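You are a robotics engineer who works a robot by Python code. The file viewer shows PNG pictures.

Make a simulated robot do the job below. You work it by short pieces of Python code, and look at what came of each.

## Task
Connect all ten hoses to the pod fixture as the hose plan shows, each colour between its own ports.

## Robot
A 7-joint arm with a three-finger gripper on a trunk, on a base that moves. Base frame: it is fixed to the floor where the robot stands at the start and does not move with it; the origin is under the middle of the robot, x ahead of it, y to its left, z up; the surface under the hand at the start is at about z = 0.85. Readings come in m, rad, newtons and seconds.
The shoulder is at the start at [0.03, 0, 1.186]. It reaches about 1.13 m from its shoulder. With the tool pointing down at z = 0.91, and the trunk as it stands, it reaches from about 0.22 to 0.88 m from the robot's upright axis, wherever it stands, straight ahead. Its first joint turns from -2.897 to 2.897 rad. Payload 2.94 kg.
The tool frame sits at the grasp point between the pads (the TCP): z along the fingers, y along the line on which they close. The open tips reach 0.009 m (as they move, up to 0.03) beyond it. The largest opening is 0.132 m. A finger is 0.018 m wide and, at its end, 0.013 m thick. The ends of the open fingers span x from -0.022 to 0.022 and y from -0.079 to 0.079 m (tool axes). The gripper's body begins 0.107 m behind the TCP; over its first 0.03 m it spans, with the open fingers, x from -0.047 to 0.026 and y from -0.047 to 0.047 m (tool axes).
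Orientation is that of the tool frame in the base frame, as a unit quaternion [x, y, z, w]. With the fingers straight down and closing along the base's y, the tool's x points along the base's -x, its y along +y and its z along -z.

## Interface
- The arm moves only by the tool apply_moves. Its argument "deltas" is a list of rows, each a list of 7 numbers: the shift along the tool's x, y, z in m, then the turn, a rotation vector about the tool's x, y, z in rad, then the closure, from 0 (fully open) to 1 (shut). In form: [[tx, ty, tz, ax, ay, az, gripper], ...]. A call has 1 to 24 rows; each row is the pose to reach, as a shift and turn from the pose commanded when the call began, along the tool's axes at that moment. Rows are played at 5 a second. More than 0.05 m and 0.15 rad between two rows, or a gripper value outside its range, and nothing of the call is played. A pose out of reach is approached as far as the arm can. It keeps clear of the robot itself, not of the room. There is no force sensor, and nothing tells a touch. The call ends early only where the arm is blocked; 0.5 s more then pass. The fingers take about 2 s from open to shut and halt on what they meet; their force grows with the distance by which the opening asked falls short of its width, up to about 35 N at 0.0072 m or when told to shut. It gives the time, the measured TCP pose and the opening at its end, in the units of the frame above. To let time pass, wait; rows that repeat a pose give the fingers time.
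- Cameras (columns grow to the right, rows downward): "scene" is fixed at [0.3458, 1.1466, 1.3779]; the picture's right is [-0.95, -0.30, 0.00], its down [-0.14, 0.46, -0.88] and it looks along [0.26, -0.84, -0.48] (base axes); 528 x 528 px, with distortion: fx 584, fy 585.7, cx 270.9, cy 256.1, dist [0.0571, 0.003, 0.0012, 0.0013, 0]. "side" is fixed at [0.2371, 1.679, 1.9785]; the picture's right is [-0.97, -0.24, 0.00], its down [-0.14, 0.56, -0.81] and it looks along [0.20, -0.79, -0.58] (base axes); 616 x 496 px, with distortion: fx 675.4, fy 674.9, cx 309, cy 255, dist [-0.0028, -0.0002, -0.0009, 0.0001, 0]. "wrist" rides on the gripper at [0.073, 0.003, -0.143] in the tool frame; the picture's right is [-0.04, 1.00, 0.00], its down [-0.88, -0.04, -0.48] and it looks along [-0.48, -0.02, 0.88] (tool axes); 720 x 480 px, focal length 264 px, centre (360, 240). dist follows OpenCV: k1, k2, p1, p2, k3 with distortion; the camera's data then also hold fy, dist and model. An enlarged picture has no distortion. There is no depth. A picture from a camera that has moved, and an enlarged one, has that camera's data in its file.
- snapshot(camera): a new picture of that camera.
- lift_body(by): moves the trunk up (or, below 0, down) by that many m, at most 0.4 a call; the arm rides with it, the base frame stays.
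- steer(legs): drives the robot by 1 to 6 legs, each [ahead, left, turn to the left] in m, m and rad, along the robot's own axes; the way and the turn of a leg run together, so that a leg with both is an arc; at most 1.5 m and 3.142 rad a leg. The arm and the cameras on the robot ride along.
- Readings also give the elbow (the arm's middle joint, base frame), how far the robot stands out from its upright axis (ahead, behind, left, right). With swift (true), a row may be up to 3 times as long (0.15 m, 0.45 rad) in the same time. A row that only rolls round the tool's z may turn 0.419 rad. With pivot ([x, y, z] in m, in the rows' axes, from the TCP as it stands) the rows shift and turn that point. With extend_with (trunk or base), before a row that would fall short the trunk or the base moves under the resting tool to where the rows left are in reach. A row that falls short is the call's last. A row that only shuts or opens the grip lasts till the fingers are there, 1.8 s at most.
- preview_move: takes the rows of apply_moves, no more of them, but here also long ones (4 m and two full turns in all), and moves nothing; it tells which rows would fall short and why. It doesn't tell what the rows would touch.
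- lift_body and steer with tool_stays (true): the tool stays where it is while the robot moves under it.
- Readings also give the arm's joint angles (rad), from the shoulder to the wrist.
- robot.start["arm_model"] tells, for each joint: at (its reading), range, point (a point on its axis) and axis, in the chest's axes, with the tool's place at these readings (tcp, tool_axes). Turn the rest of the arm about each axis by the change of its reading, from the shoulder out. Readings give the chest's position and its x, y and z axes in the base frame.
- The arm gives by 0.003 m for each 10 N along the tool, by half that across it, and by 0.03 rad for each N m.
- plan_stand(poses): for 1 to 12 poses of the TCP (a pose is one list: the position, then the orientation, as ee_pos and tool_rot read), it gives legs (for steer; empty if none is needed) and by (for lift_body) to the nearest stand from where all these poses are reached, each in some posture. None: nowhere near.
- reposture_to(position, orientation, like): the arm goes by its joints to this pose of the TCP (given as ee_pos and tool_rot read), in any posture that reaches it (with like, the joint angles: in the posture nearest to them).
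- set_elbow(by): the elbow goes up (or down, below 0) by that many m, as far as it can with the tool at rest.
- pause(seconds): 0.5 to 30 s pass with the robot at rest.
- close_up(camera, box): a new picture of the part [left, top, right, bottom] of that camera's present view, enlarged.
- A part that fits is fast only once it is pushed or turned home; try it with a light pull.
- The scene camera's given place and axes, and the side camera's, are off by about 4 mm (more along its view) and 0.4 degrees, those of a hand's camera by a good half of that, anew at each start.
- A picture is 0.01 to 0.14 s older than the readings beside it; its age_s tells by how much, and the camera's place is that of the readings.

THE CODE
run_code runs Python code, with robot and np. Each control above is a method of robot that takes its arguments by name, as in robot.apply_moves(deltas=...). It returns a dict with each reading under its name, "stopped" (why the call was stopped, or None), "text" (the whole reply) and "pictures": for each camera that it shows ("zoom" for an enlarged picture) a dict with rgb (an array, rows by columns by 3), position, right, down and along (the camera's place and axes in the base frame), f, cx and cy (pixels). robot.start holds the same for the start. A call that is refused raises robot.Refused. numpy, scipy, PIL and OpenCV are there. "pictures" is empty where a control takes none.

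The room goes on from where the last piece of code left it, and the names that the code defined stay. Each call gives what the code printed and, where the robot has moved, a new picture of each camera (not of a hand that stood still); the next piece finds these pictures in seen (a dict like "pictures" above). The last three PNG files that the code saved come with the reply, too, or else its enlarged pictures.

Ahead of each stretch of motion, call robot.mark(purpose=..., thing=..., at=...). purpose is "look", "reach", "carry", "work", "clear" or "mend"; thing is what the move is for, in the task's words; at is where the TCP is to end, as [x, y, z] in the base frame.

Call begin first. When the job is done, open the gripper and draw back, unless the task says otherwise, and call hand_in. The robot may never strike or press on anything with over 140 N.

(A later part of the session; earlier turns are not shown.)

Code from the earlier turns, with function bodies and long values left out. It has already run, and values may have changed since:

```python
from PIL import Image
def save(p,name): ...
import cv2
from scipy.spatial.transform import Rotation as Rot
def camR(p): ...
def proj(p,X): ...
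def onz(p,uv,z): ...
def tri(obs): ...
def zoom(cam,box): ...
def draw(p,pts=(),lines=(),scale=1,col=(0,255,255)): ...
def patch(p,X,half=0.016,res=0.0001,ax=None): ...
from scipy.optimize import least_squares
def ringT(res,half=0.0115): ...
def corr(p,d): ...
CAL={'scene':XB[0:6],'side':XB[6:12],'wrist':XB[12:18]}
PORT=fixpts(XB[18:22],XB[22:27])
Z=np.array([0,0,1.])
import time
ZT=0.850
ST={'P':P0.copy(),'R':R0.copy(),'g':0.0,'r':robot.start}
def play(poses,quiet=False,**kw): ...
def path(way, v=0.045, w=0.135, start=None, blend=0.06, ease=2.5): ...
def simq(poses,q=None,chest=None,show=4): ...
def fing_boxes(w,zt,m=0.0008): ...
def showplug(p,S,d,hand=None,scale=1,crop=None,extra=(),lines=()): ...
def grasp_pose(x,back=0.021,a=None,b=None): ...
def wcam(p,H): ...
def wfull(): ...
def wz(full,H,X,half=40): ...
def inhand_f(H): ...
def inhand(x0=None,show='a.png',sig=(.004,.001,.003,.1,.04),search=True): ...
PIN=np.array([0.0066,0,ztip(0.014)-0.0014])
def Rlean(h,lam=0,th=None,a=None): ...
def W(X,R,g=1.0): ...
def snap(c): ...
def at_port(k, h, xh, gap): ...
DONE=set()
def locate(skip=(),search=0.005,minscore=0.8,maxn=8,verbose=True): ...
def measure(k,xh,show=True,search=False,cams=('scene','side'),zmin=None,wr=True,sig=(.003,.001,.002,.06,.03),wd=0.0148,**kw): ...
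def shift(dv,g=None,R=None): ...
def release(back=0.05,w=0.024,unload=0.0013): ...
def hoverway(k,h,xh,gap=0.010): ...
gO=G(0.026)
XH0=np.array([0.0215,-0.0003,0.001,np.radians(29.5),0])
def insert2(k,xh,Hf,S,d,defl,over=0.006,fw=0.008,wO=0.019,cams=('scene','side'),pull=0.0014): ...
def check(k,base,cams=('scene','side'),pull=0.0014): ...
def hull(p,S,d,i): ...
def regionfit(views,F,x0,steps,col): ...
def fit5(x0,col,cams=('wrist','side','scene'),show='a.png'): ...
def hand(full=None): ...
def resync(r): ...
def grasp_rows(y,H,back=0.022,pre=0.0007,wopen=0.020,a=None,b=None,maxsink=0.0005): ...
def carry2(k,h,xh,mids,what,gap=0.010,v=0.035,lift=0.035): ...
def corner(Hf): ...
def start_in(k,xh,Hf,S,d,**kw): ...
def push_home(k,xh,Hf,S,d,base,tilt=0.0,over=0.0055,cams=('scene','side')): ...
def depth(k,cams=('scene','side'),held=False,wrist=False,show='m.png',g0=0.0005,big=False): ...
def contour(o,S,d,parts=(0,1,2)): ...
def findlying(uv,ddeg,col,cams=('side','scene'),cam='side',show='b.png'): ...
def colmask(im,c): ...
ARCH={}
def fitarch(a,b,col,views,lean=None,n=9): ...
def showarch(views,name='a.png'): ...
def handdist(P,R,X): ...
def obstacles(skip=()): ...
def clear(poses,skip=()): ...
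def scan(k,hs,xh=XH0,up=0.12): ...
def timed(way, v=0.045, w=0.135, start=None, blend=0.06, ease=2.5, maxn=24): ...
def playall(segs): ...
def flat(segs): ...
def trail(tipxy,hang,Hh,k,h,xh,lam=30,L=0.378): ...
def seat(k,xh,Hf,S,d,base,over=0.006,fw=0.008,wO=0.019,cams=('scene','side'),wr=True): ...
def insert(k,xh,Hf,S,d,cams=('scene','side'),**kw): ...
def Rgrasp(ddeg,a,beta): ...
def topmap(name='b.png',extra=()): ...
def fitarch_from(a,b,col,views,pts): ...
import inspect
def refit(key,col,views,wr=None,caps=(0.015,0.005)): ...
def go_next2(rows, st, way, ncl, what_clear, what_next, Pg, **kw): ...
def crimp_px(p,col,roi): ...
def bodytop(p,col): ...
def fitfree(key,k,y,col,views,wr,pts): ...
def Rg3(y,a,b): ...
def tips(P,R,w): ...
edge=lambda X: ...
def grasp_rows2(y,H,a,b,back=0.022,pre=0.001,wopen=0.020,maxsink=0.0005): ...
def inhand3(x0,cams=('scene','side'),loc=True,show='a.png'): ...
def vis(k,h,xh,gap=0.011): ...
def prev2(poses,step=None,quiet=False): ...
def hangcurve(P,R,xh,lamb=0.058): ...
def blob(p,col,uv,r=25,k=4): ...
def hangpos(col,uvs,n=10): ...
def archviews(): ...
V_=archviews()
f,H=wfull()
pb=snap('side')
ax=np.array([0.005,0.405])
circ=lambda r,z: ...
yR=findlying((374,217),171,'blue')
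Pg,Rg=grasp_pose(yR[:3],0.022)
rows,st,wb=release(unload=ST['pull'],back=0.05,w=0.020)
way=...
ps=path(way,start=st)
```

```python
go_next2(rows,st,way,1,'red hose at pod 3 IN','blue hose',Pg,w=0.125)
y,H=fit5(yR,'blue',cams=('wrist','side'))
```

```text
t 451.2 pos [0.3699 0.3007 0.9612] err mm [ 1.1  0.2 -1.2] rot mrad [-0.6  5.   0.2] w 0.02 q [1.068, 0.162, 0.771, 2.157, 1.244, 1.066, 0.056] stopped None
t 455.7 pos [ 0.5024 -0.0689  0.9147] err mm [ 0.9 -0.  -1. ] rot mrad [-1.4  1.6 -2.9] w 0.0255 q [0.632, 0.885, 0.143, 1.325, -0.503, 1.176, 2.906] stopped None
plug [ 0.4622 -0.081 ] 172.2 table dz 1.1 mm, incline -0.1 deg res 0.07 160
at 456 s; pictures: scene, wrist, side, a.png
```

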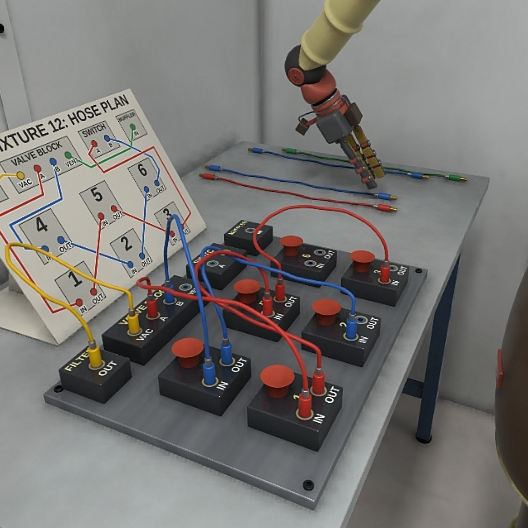

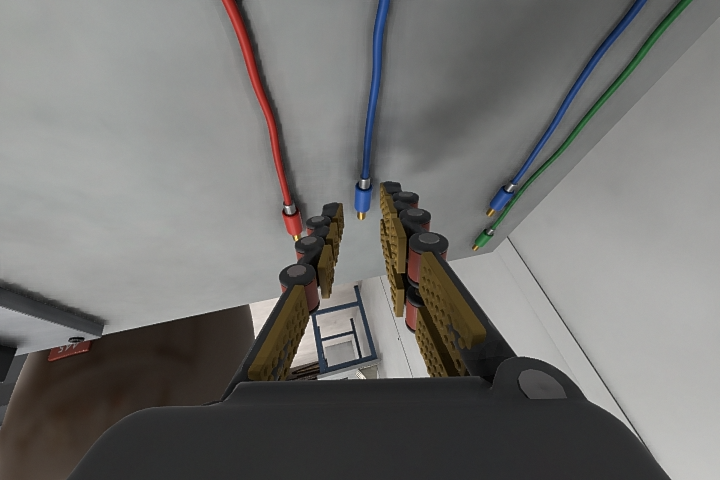

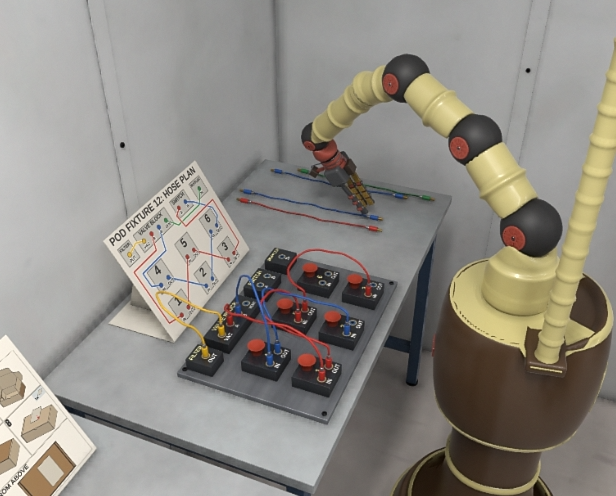

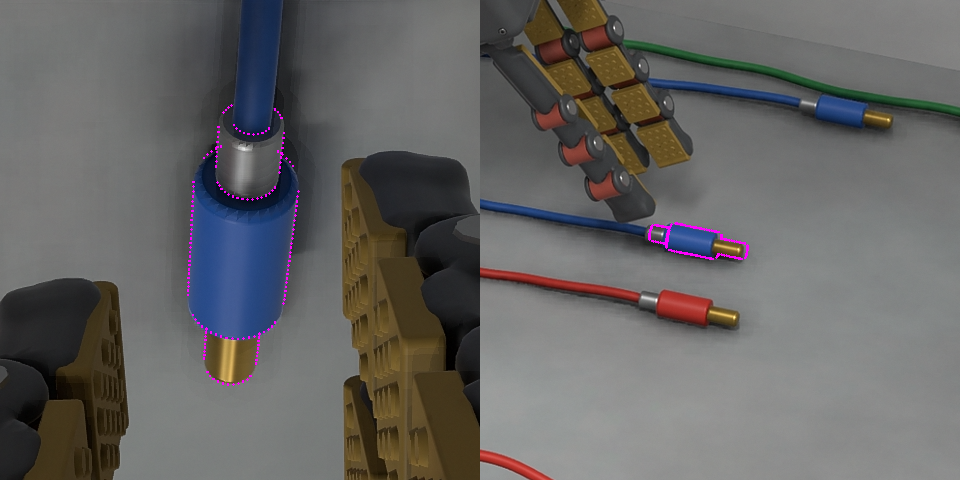

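```python
fit5.ztab=min(fit5.ztab,ZT+0.0004); y2=y.copy(); y2[2]+=np.radians(1.5)
gr=grasp_rows(y2,H,back=0.022,pre=0.0015); simq(gr[-1:]); assert 'every row' in prev2(gr)
play(gr); xh,H,vw=inhand(XH0)
showplug(vw,*inhand_f(H)(xh),hand=(H[0],H[1],0.0148,0.026)).crop((120,0,600,480)).save('a.png')
```

```text
room -0.3 sink -0.3 up 1.4
0 [ 0.4809 -0.078   0.8816] [ 0.66  0.93  0.16  1.3  -0.5   1.16  2.95] 
every row is in reach
t 457.6 pos [ 0.4812 -0.0789  0.8825] err mm [ 0.3 -0.9  0.9] rot mrad [-7.1  0.9  1.4] w 0.0135 q [0.665, 0.923, 0.164, 1.311, -0.504, 1.15, 2.957] stopped None
in hand mm [22.1  -0.34  0.62] deg [29.7 -1.9] res 0.062 127 sd [0.8 0.  0.7 6.1 2.1]
at 458 s; pictures: scene, wrist, side, a.png
```

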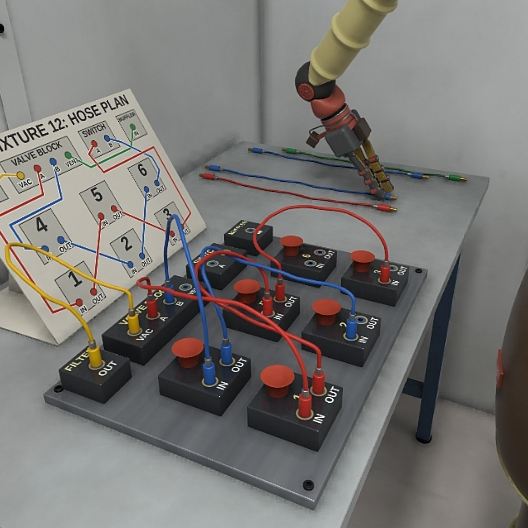

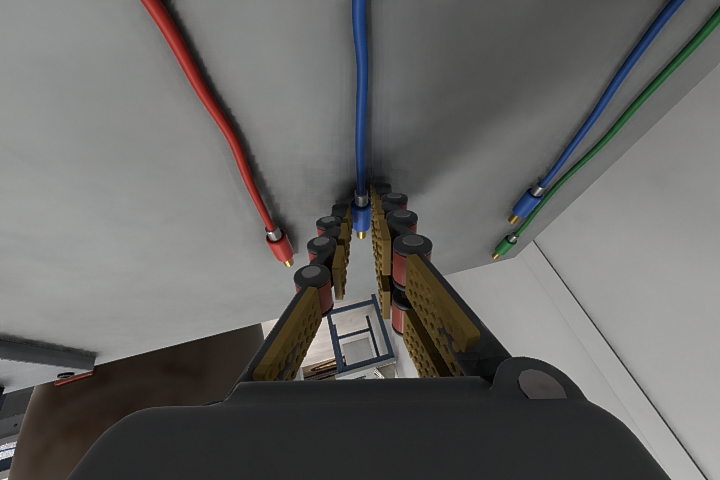

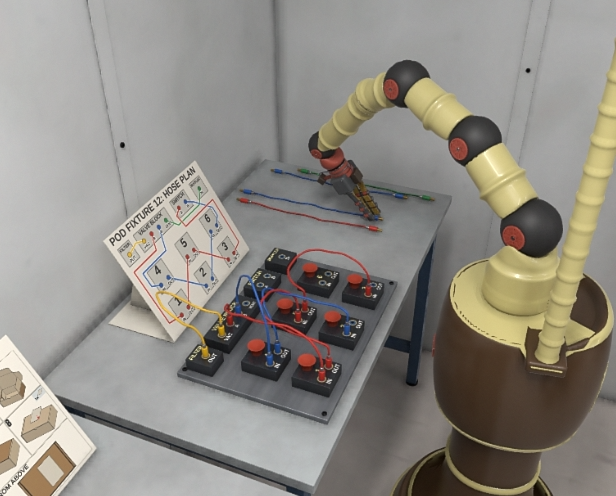

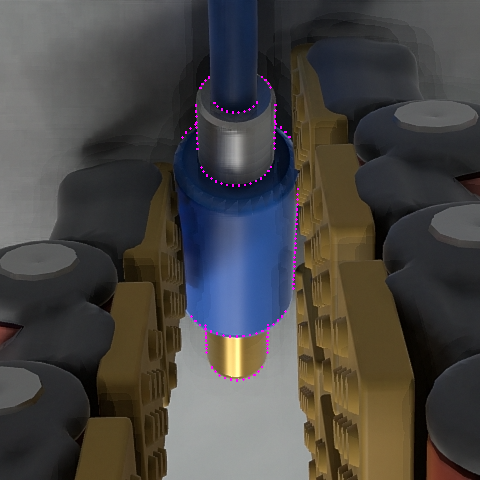

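```python
a=np.degrees(xh[3]); k='2O'; h=47
way=[shift([0.004,0,0.04]),W((0.50,-0.088,1.02),Rlean(25,62,-8,a=a)),W((0.545,-0.095,1.16),Rlean(62,42,-8,a=a)),W((0.545,-0.09,1.26),Rlean(78,38,-20,a=a)),W((0.50,0.02,1.275),Rlean(64,38,-58,a=a)),W((0.44,0.155,1.25),Rlean(47,40,-88,a=a))]
segs=timed(way,v=0.04,w=0.125,ease=4); fl=flat(segs); print([len(s) for s in segs]); simq(fl,show=4); prev2(fl); print(clear(fl))
```

```text
[17, 17]
0 [ 0.4814 -0.078   0.8862] [ 0.66  0.93  0.16  1.3  -0.49  1.16  2.95] 
4 [ 0.4872 -0.0837  0.951 ] [ 0.74  0.84  0.11  1.32 -0.3   1.19  2.66] 
8 [ 0.4918 -0.0954  1.0118] [0.89 0.85 0.04 1.22 0.09 1.37 2.15] 
12 [ 0.5088 -0.1069  1.0837] [ 0.98  1.02 -0.06  0.95  0.36  1.77  1.82] 
15 [ 0.5226 -0.1122  1.1227] [ 1.    1.08 -0.03  0.75  0.46  1.97  1.71] ERR 0.010
16 [ 0.5236 -0.1125  1.1253] [ 1.    1.08 -0.03  0.74  0.47  1.97  1.71] ERR 0.011
17 [ 0.5245 -0.1129  1.1278] [ 1.    1.08 -0.03  0.75  0.48  1.97  1.7 ] ERR 0.014
18 [ 0.5272 -0.1139  1.1356] [ 1.    1.07 -0.03  0.76  0.5   1.97  1.67] ERR 0.022
19 [ 0.5318 -0.1157  1.1487] [ 1.    1.05 -0.03  0.78  0.53  1.97  1.62] ERR 0.036
20 [ 0.5374 -0.1176  1.1681] [ 1.01  1.05 -0.03  0.79  0.58  1.97  1.57] ERR 0.058
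21 [ 0.5405 -0.118   1.1952] [ 1.01  1.05 -0.03  0.79  0.64  1.97  1.53] ERR 0.088
22 [ 0.5417 -0.1173  1.2251] [ 1.02  1.05 -0.03  0.79  0.72  1.97  1.51] ERR 0.121
23 [ 0.5408 -0.1128  1.2519] [ 1.02  1.05 -0.03  0.79  0.81  1.97  1.51] ERR 0.149
24 [ 0.5316 -0.0925  1.2645] [ 1.02  1.05 -0.03  0.79  0.9   1.97  1.54] ERR 0.152
25 [ 0.5169 -0.0617  1.2677] [ 1.02  1.05 -0.03  0.79  0.98  1.97  1.59] ERR 0.148
26 [ 0.5018 -0.0301  1.27  ] [ 1.02  1.01 -0.03  0.79  1.03  1.97  1.65] ERR 0.153
27 [0.4864 0.0022 1.2695] [ 1.09  0.72 -0.03  1.45  1.    1.97  1.33] ERR 0.057
28 [0.4705 0.0354 1.2641] [ 1.1   0.68 -0.03  1.58  1.03  1.97  1.27] ERR 0.032
32 [0.4245 0.1317 1.2446] [1.17 0.46 0.09 1.97 1.11 1.89 1.02] 
33 [0.4225 0.1359 1.2437] [1.17 0.45 0.1  1.98 1.12 1.88 1.01] 
would fall short: row 8, 9, 10, 11, 12, 13, 14, 15 (row 8: joint 6 at its end (1 is at the shoulder); short by 0.005 m and 0.017 rad; another posture of the arm reaches the last pose; with extend_with the robot looks for a place from which the rows are in reach)
{}
at 458 s; pictures: scene, wrist, side
```

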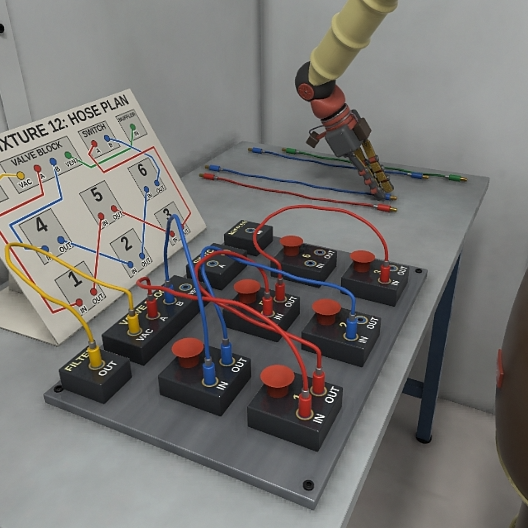

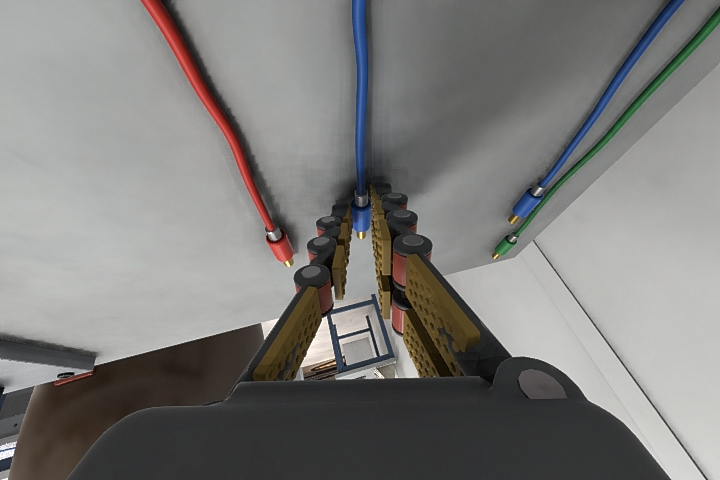

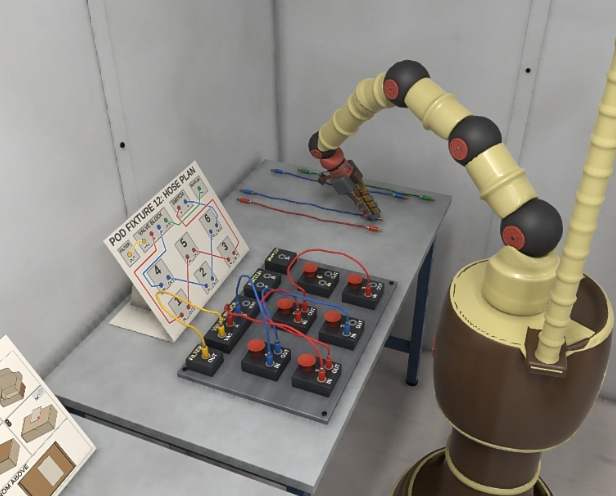

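```python
way=[shift([0.004,0,0.04]),W((0.49,-0.085,1.02),Rlean(5,58,-10,a=a)),W((0.50,-0.085,1.16),Rlean(15,36,-35,a=a)),W((0.49,-0.075,1.255),Rlean(24,36,-70,a=a)),W((0.465,0.03,1.27),Rlean(38,38,-100,a=a)),W((0.44,0.155,1.25),Rlean(47,40,-108,a=a))]
segs=timed(way,v=0.04,w=0.125,ease=4); fl=flat(segs); print([len(s) for s in segs]); simq(fl,show=4); prev2(fl); print(clear(fl))
for i in range(14,len(fl),3):
    C=hangcurve(fl[i][0],fl[i][1],xh); print(i,'tip',C[-1],'hose-hand %.3f'%handdist(fl[i][0],fl[i][1],C[8:]).min(),'wrist',fl[i][0]-0.27*fl[i][1][:,2])
```

```text
[16, 16]
0 [ 0.4814 -0.078   0.8861] [ 0.66  0.93  0.16  1.3  -0.49  1.16  2.95] 
4 [ 0.484  -0.0816  0.958 ] [ 0.73  0.78  0.13  1.39 -0.31  1.11  2.72] 
8 [ 0.482  -0.0892  1.035 ] [0.91 0.65 0.09 1.44 0.14 1.1  2.21] 
12 [ 0.4813 -0.094   1.1312] [1.08 0.59 0.06 1.43 0.56 1.29 1.85] 
16 [ 0.4809 -0.0951  1.1632] [1.13 0.59 0.05 1.42 0.68 1.37 1.77] 
20 [ 0.4728 -0.0916  1.2279] [1.22 0.61 0.04 1.4  0.93 1.6  1.67] 
24 [ 0.4534 -0.0249  1.2622] [1.26 0.54 0.13 1.58 1.19 1.81 1.33] 
28 [0.4298 0.0971 1.248 ] [1.21 0.42 0.26 1.85 1.22 1.91 0.9 ] 
31 [0.4227 0.137  1.2404] [1.18 0.38 0.3  1.92 1.21 1.92 0.78] 
every row is in reach
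{}
14 tip [ 0.6011 -0.1473  0.7856] hose-hand 0.033 wrist [ 0.3572 -0.2097  1.3676]
17 tip [ 0.5963 -0.1549  0.8046] hose-hand 0.032 wrist [ 0.344  -0.2174  1.3708]
20 tip [ 0.559  -0.1794  0.8692] hose-hand 0.027 wrist [ 0.2988 -0.2444  1.3668]
23 tip [ 0.5012 -0.1531  0.9101] hose-hand 0.021 wrist [ 0.2633 -0.2258  1.3222]
26 tip [ 0.4439 -0.0703  0.9135] hose-hand 0.002 wrist [ 0.2514 -0.1602  1.2545]
29 tip [0.4141 0.0216 0.8983] hose-hand 0.000 wrist [ 0.2511 -0.0843  1.2138]
at 458 s; pictures: scene, wrist, side
```

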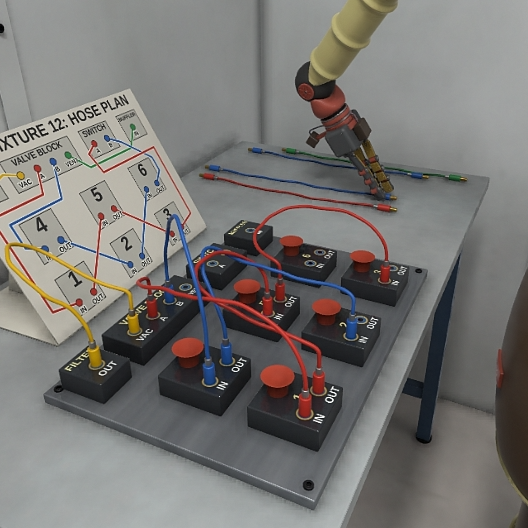

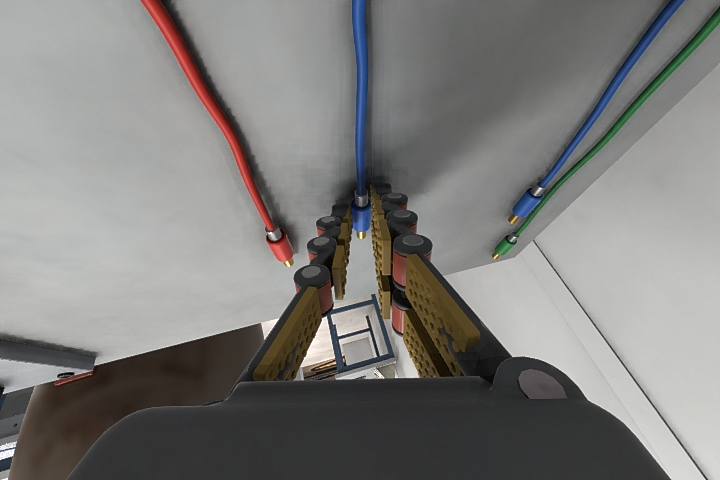

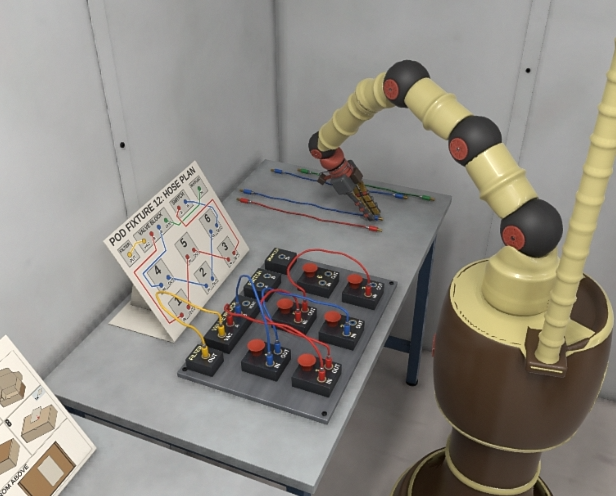

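```python
z1=corr(zoom('scene',[380,340,528,488]),CAL['scene']); save(z1,'a.png')
pa=snap('scene'); print([onz(pa,uv,0.0) for uv in((445,399),(495,411))],[onz(pa,uv,0.85) for uv in((490,177),(248,141))])
```

```text
[array([ 0.2383, -0.4515,  0.    ]), array([ 0.0827, -0.4434,  0.    ])] [array([ 0.2394, -0.2876,  0.85  ]), array([ 0.8937, -0.3899,  0.85  ])]
at 458 s; pictures: a.png
```

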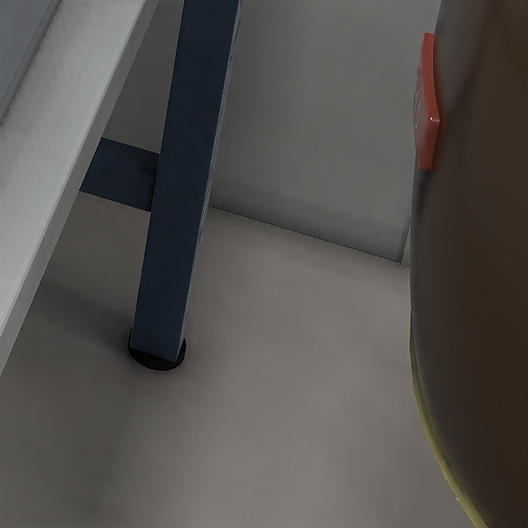

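```python
print([onz(z1,uv,0.0) for uv in((213,206),(402,263))])
robot.mark(purpose='carry',thing='blue hose to pod 2 OUT',at=[float(v) for v in at_port(k,h,xh,0.01)[0]])
playall(segs)
```

```text
[array([ 0.2575, -0.4542,  0.    ]), array([ 0.0897, -0.4274,  0.    ])]
t 461.4 pos [ 0.4812 -0.0965  1.1588] err mm [ 0.2 -1.4 -1.3] rot mrad [1.9 1.  3.3] w 0.0135 q [1.122, 0.571, 0.082, 1.405, 0.67, 1.37, 1.782] stopped None
t 465.1 pos [0.4226 0.1364 1.2398] err mm [-0.1 -0.6 -0.6] rot mrad [ 1.9  1.  -1.2] w 0.0135 q [1.183, 0.346, 0.363, 1.887, 1.21, 1.929, 0.789] stopped None
at 465 s; pictures: scene, wrist, side
```

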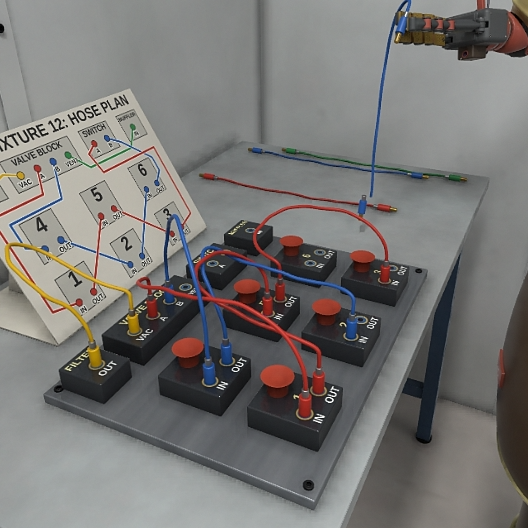

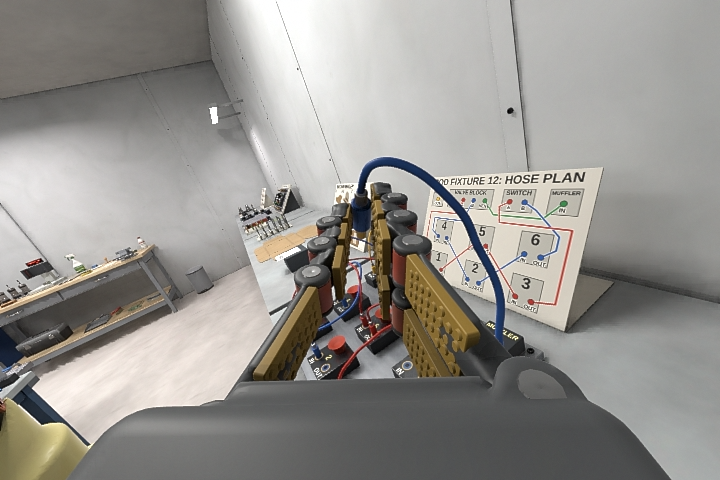

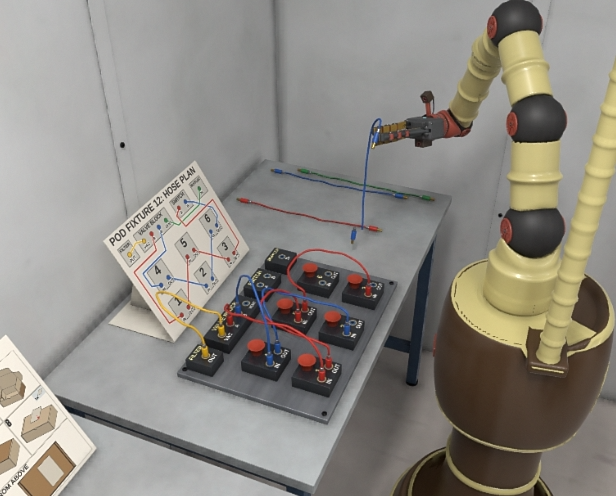

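```python
time.sleep(3)
ims=[]
for i in range(4):
    zs=corr(zoom('scene',[325,160,413,248]),CAL['scene']); zd=corr(zoom('side',[310,195,413,278]),CAL['side']); ims.append(np.hstack([zs['rgb'][:500],zd['rgb'][:500]]))
Image.fromarray(np.vstack([ims[0],ims[-1]])).save('a.png')
```

```text
at 470 s; pictures: a.png
```

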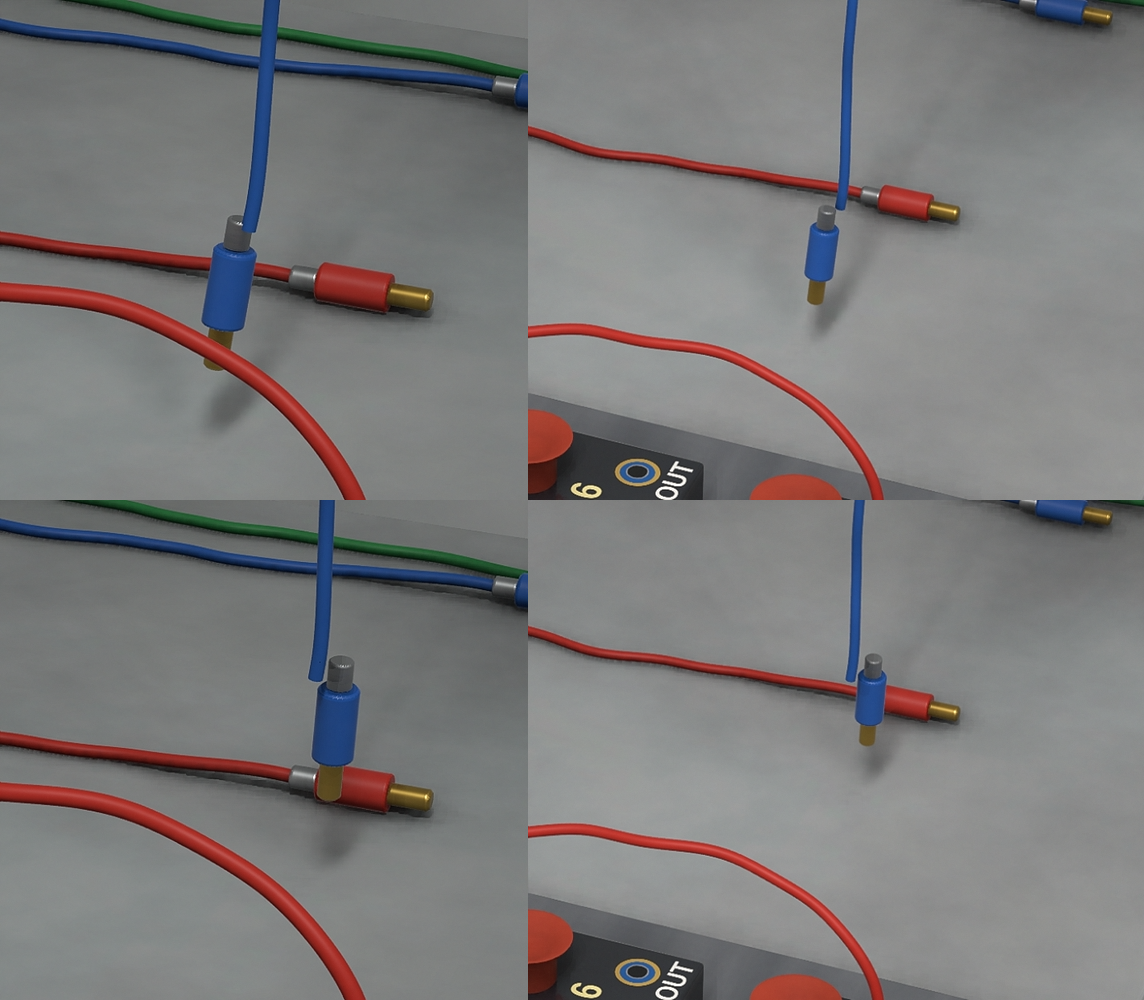

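```python
r=robot.pause(seconds=6); ST['r']=r
ims=[]
for i in range(3):
    zs=corr(zoom('scene',[325,160,413,248]),CAL['scene']); zd=corr(zoom('side',[310,195,413,278]),CAL['side']); ims.append(np.hstack([zs['rgb'][:500],zd['rgb'][:500]]))
Image.fromarray(np.vstack([ims[0],ims[-1]])).save('a.png')
```

```text
at 479 s; pictures: scene, wrist, side, a.png
```

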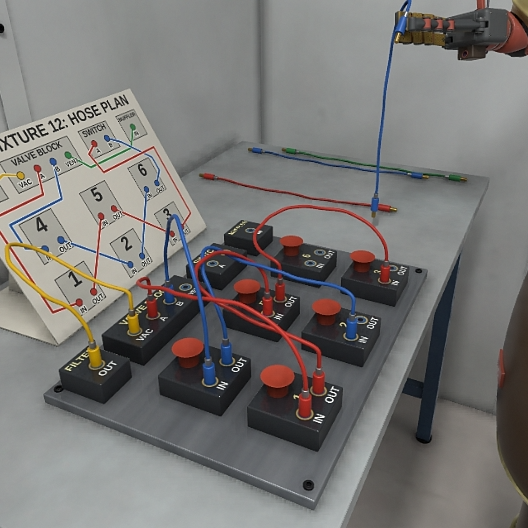

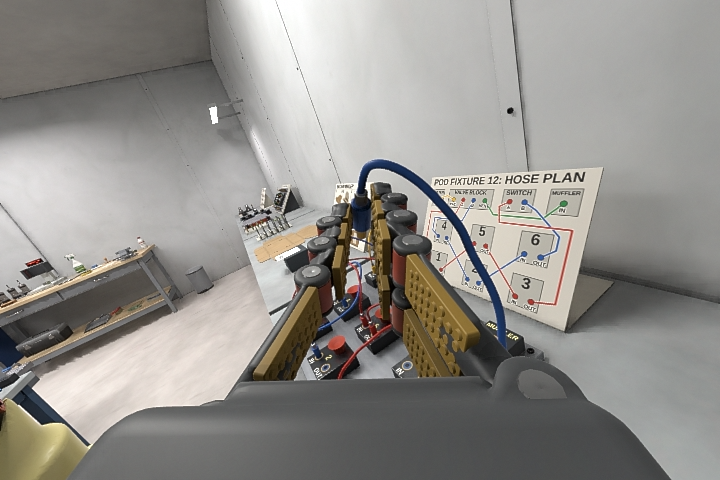

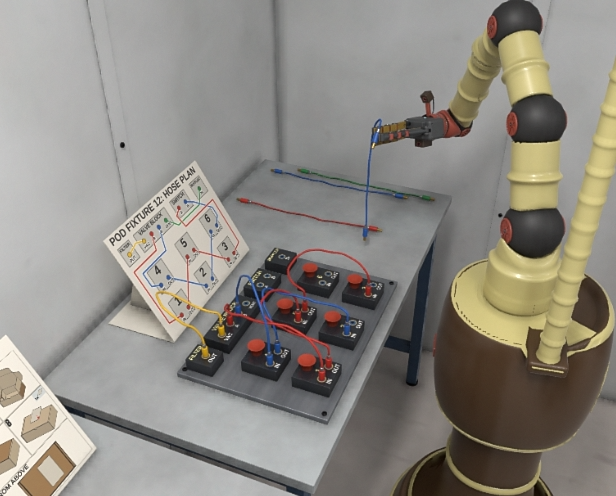

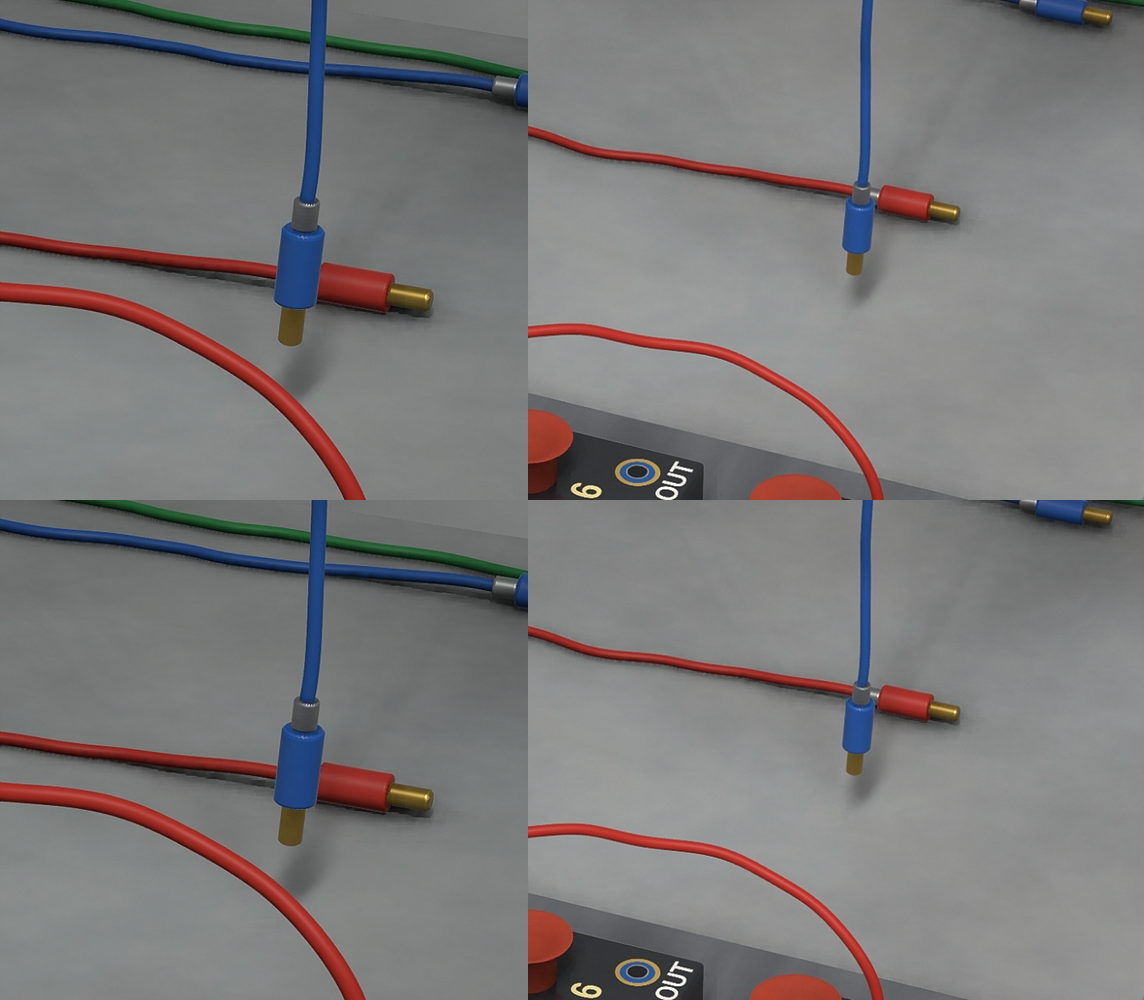

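```python
Xc,e=tri([(zs,(307,203)),(zd,(334,187))]); Xt,e2=tri([(zs,(290,340)),(zd,(326,271))]); print(Xc,e,Xt,e2)
pinch=ST['P']+ST['R']@PIN; print(pinch, Xt-pinch)
```

```text
[0.4649 0.0823 0.9301] [8.589668038643463e-05, 8.58966803865885e-05] [0.4666 0.0807 0.8804] [7.022001641156152e-05, 7.022001641147979e-05]
[0.44  0.155 1.25 ] [ 0.0266 -0.0743 -0.3696]
at 479 s; pictures: none, as the robot has not moved
```

```python
T=np.r_[Xt[:2],ZT]; u=(PORT[k]-T)*[1,1,0]; Dp=np.linalg.norm(u); u/=Dp; L=0.385
way=[W(pinch+u*0.012-Z*(Xt[2]-0.85+0.008),Rlean(47,39,-104,a=a))]+[W(T+u*D+Z*z,Rlean(h,l,-95,a=a)) for D,z,l in((0.17,0.34,35),(0.27,0.278,30),(0.35,0.195,18))]+hoverway(k,h,xh)
ps=path(way,v=0.033,blend=0.025,ease=2.5); print(len(ps)); simq(ps); prev2(ps); print(clear(ps))
ax=np.array([0.032,0.405]); TR=np.r_[circ(0.185,0.98),circ(0.21,0.9),circ(0.09,1.1),circ(0.075,1.19)]; print('trunk',min(handdist(p,r,TR).min() for p,r,g in ps))
```

```text
17
0 [0.4225 0.1389 1.2343] [1.17 0.35 0.37 1.89 1.21 1.91 0.78] 
4 [0.4314 0.2273 1.1842] [1.07 0.26 0.43 2.04 1.19 1.72 0.74] 
8 [0.422  0.335  1.1185] [0.94 0.18 0.55 2.22 1.28 1.52 0.48] 
12 [0.4141 0.418  1.0271] [0.73 0.12 0.71 2.32 1.54 1.23 0.13] 
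16 [0.4127 0.4413 0.95  ] [ 0.57  0.11  0.87  2.27  1.84  1.08 -0.17] 
every row is in reach
{'4O-2I': 22, '5O-3I': 25, 'plug2I': 28, 'cups': 30, 'plug3I': 30}
trunk 0.05307484763477394
at 479 s; pictures: scene, wrist, side
```

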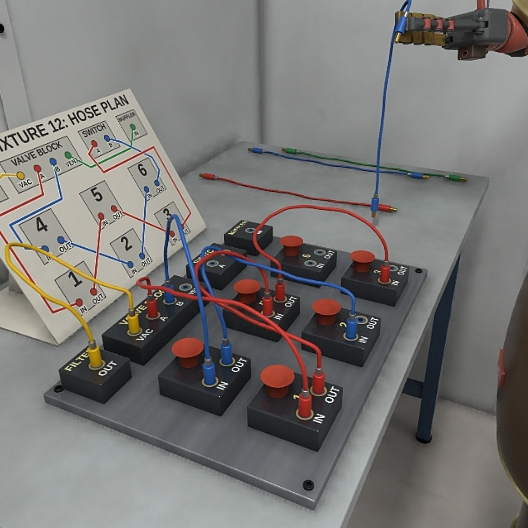

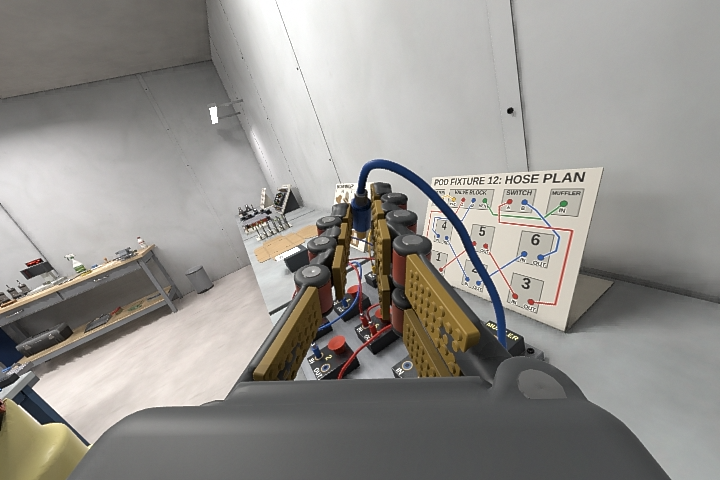

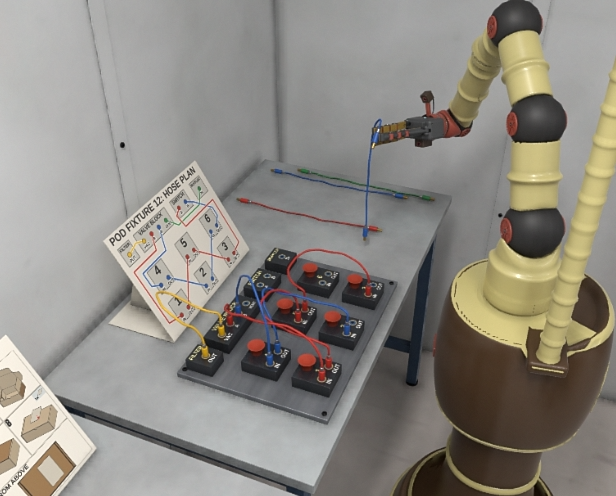

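```python
way=[W(pinch+u*0.012-Z*(Xt[2]-0.85+0.010),Rlean(47,39,-104,a=a))]+[W(T+u*D+Z*z,Rlean(h,l,-95,a=a)) for D,z,l in((0.17,0.325,35),(0.27,0.264,30),(0.35,0.187,18))]+hoverway(k,h,xh)
ps=path(way,v=0.031,blend=0.025,ease=2.5); c=clear(ps); print(c); assert min(c.values())>12
play(ps); xh,Hf,S,d=measure(k,xh)
```

```text
{'4O-2I': 22, '5O-3I': 25, 'plug2I': 28, 'cups': 30, 'plug3I': 30}
t 483.4 pos [0.4128 0.441  0.9504] err mm [ 0.1 -0.3  0.4] rot mrad [ 3.2 -0.   1.2] w 0.0135 q [0.59, 0.138, 0.84, 2.295, 1.819, 1.086, -0.182] stopped None
2O [-1.   1.1] 0.68; 6I [-0.8  0.6] 0.44; 6O [-1.   0.2] 0.54; VENT [1.1 0.2] 0.71; SA [0.9 0. ] 0.94; SB [ 0.7 -0.2] 0.94; 
corr mm [ 0.5 -0.2 -0.6] mrad [-0.7  0.7  0.8] rms 0.25 3
in hand [22.4  0.   1.2] [29.5 -1.5] res 0.07 407 | tip-port mm [ 0.37 -0.25  9.6 ] tilt deg [ 0.2 -0.2]
at 483 s; pictures: scene, wrist, side, m.png
```

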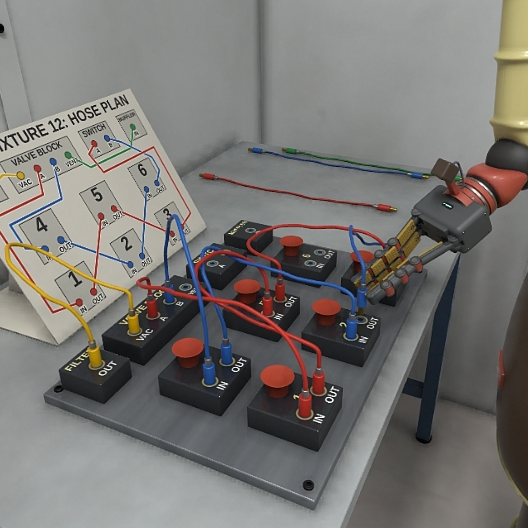

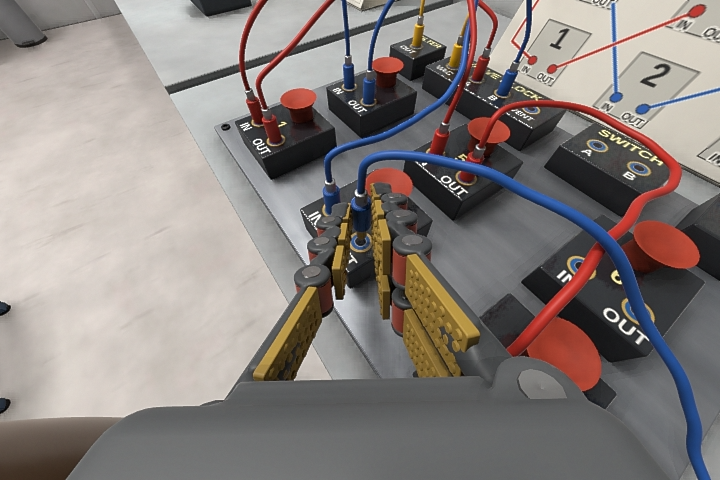

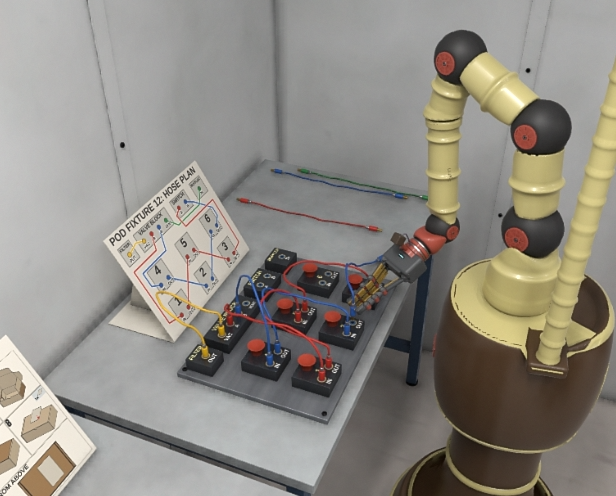

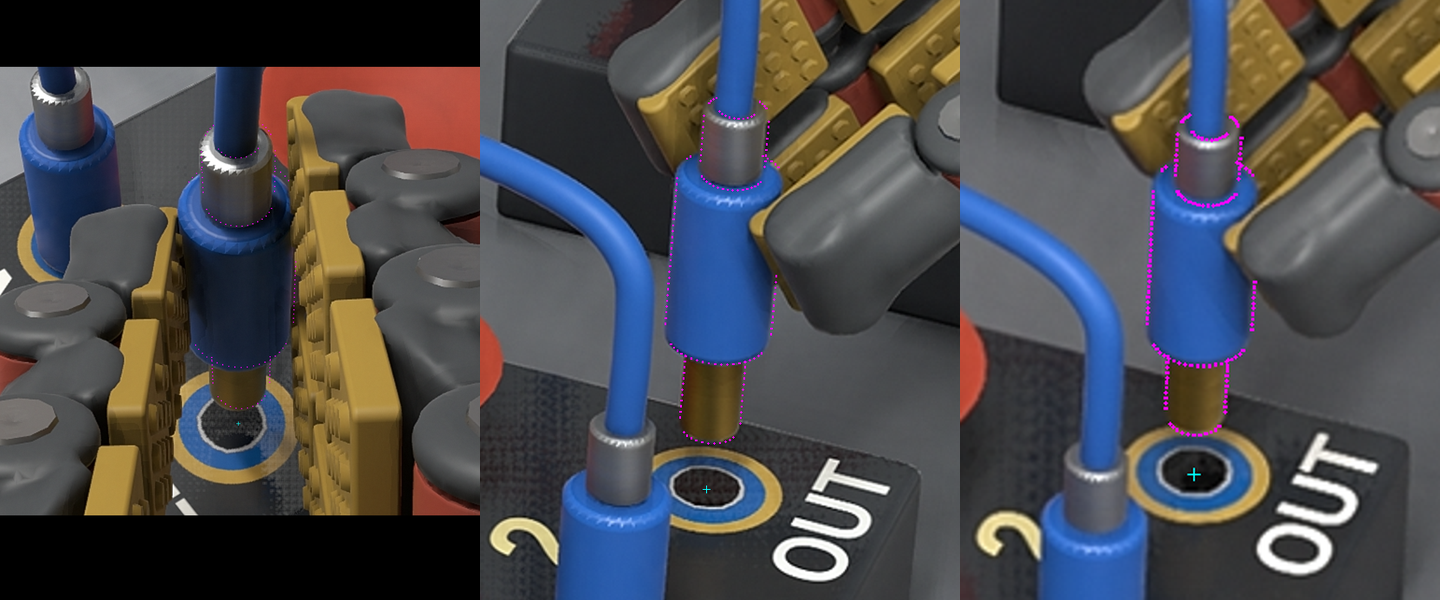

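```python
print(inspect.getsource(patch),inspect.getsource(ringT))
def occluded(o,X,cyls,H,w):
    V=o-X; L=np.linalg.norm(V,axis=1); V=V/L[:,None]; occ=np.zeros(len(X),bool)
    for S,d in cyls:
        for t in np.arange(0.0005,0.075,0.002):
            Q=X+V*t-S; al=Q@d; rad=np.linalg.norm(Q-al[:,None]*d,axis=1)
            occ|=((al<0.001)&(al>-0.027)&(rad<0.0082))|((al>=0)&(al<0.016)&(rad<0.0052))|((al<-0.026)&(al>-0.06)&(rad<0.0055))
    ol=(o-H[0])@H[1]; Xl=(X-H[0])@H[1]; Dl=ol-Xl
    for lo,hi in fing_boxes(w,0.028,0.0012):
        with np.errstate(divide='ignore',invalid='ignore'): t0=(np.array(lo)-Xl)/Dl; t1=(np.array(hi)-Xl)/Dl
        tn=np.minimum(t0,t1).max(1); tf=np.maximum(t0,t1).min(1); occ|=(tn<tf)&(tf>0)&(tn<1)
    return occ
def findport2(p,X,cyls,H,w,search=0.004,res=0.0002):
    im=patch(p,X,0.0115+search,res).astype(np.float32); o=np.clip((im[...,0]+im[...,1])/2-im[...,2],-60,60); T=ringT(res); n=T.shape[0]; c0=(n-1)/2
    ii,jj=np.meshgrid(np.arange(0,n,2),np.arange(0,n,2),indexing='ij'); Q=X+np.stack([-(ii.ravel()-c0)*res,-(jj.ravel()-c0)*res,0*ii.ravel()],1)
    m=(~occluded(p['position'],Q,cyls,H,w)).reshape(ii.shape).astype(np.uint8); m=cv2.resize(m,(n,n),interpolation=cv2.INTER_NEAREST).astype(np.float32)
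    yy,xx=np.mgrid[:n,:n]; rr=np.hypot(yy-c0,xx-c0)*res; m*=rr<0.0118; frac=(m*(rr>0.0075)*(rr<0.0105)).sum()/((rr>0.0075)*(rr<0.0105)).sum()
    if frac<0.3: return X,0.0,frac
    mm=np.nan_to_num(cv2.matchTemplate(o,T.astype(np.float32),cv2.TM_CCOEFF_NORMED,mask=m),nan=-1,posinf=-1,neginf=-1)
    i,j=np.unravel_index(mm.argmax(),mm.shape); s=mm[i,j]
    if not(0<i<mm.shape[0]-1 and 0<j<mm.shape[1]-1): return X,0.0,frac
    di=0.5*(mm[i-1,j]-mm[i+1,j])/(mm[i-1,j]-2*s+mm[i+1,j]); dj=0.5*(mm[i,j-1]-mm[i,j+1])/(mm[i,j-1]-2*s+mm[i,j+1]); c=(mm.shape[0]-1)/2
    return X+np.array([-(i+di-c)*res,-(j+dj-c)*res,0]),float(s),frac
locate1=locate
def locate(skip=(),search=0.004,minscore=0.72,maxn=9,verbose=True):
    f,H=wfull(); obs=[]; cand=[]; w=max(ST['r']['grip_width'],0.0148); pinw=H[0]+H[1]@PIN
    for k,X in PORT.items():
        if k in skip or (camR(f)@(X-f['position']))[2]<0.05: continue
        u,v=proj(f,X)[0]
        if 15<u<705 and 15<v<375: cand.append((np.linalg.norm(X-pinw)+0.06*(k in DONE),k))
    held=[inhand_f(H)(xh)] if ST['g']>0.95 else []
    for dist,k in sorted(cand)[:maxn]:
        cy=[(PORT[j],-Z) for j in DONE if np.linalg.norm(PORT[j]-PORT[k])<0.05]+(held if dist<0.07 else [])
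        if dist<0.07 and held and k not in DONE and pinw[2]<0.932: cy.append((PORT[k],-Z))
        z=wz(f,H,PORT[k]); X,s,fr=findport2(z,PORT[k],cy,H,w,search)
        if verbose: print(k,np.round((X-PORT[k])*1e3,1)[:2],round(s,2),round(fr,1),end='; ')
        if s>minscore:
            c=camR(z)@(X-z['position']); obs.append((k,c[:2]/c[2],0.00012 if s>0.9 and fr>0.55 and k not in DONE else 0.0003))
    def Hx(x): return H[0]+x[:3],Rot.from_rotvec(x[3:]).as_matrix()@H[1]
    def res(x):
        q=wcam(f,Hx(x)); out=[]
        for k,n,sg in obs:
            c=camR(q)@(PORT[k]-q['position']); out+=list((c[:2]/c[2]-n)*c[2]/sg)
        return np.r_[out,x[:3]/0.002,x[3:]/0.004]
    s=least_squares(res,np.zeros(6),x_scale=1e-3,loss='soft_l1',f_scale=1.5); print('\ncorr mm' if verbose else 'corr mm',np.round(s.x[:3]*1e3,1),'mrad',np.round(s.x[3:]*1e3,1),'rms',np.round(np.sqrt(np.mean(s.fun**2)),2),len(obs))
    locate.obs=(H,obs)
    return Hx(s.x),f
xh,Hf,S,d=measure(k,xh)
```

```text
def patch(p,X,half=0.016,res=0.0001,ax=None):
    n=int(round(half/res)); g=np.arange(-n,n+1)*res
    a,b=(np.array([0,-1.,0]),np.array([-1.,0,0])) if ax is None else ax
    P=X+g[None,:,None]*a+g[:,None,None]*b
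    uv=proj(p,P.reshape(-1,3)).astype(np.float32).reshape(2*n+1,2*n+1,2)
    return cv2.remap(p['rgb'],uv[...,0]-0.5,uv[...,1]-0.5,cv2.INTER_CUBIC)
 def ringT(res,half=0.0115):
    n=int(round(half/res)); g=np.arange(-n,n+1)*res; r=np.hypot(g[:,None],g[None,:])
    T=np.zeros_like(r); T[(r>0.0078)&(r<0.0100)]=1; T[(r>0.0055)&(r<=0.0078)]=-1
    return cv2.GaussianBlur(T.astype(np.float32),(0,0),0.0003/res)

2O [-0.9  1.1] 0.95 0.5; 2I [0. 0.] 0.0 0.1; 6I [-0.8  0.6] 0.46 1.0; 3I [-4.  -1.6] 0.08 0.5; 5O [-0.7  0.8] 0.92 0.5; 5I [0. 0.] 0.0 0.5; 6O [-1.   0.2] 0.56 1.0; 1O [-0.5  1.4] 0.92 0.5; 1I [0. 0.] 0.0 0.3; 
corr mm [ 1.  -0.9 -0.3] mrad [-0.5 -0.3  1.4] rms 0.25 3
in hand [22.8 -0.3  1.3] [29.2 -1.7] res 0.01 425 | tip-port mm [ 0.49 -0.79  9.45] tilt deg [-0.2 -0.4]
at 483 s; pictures: m.png
```

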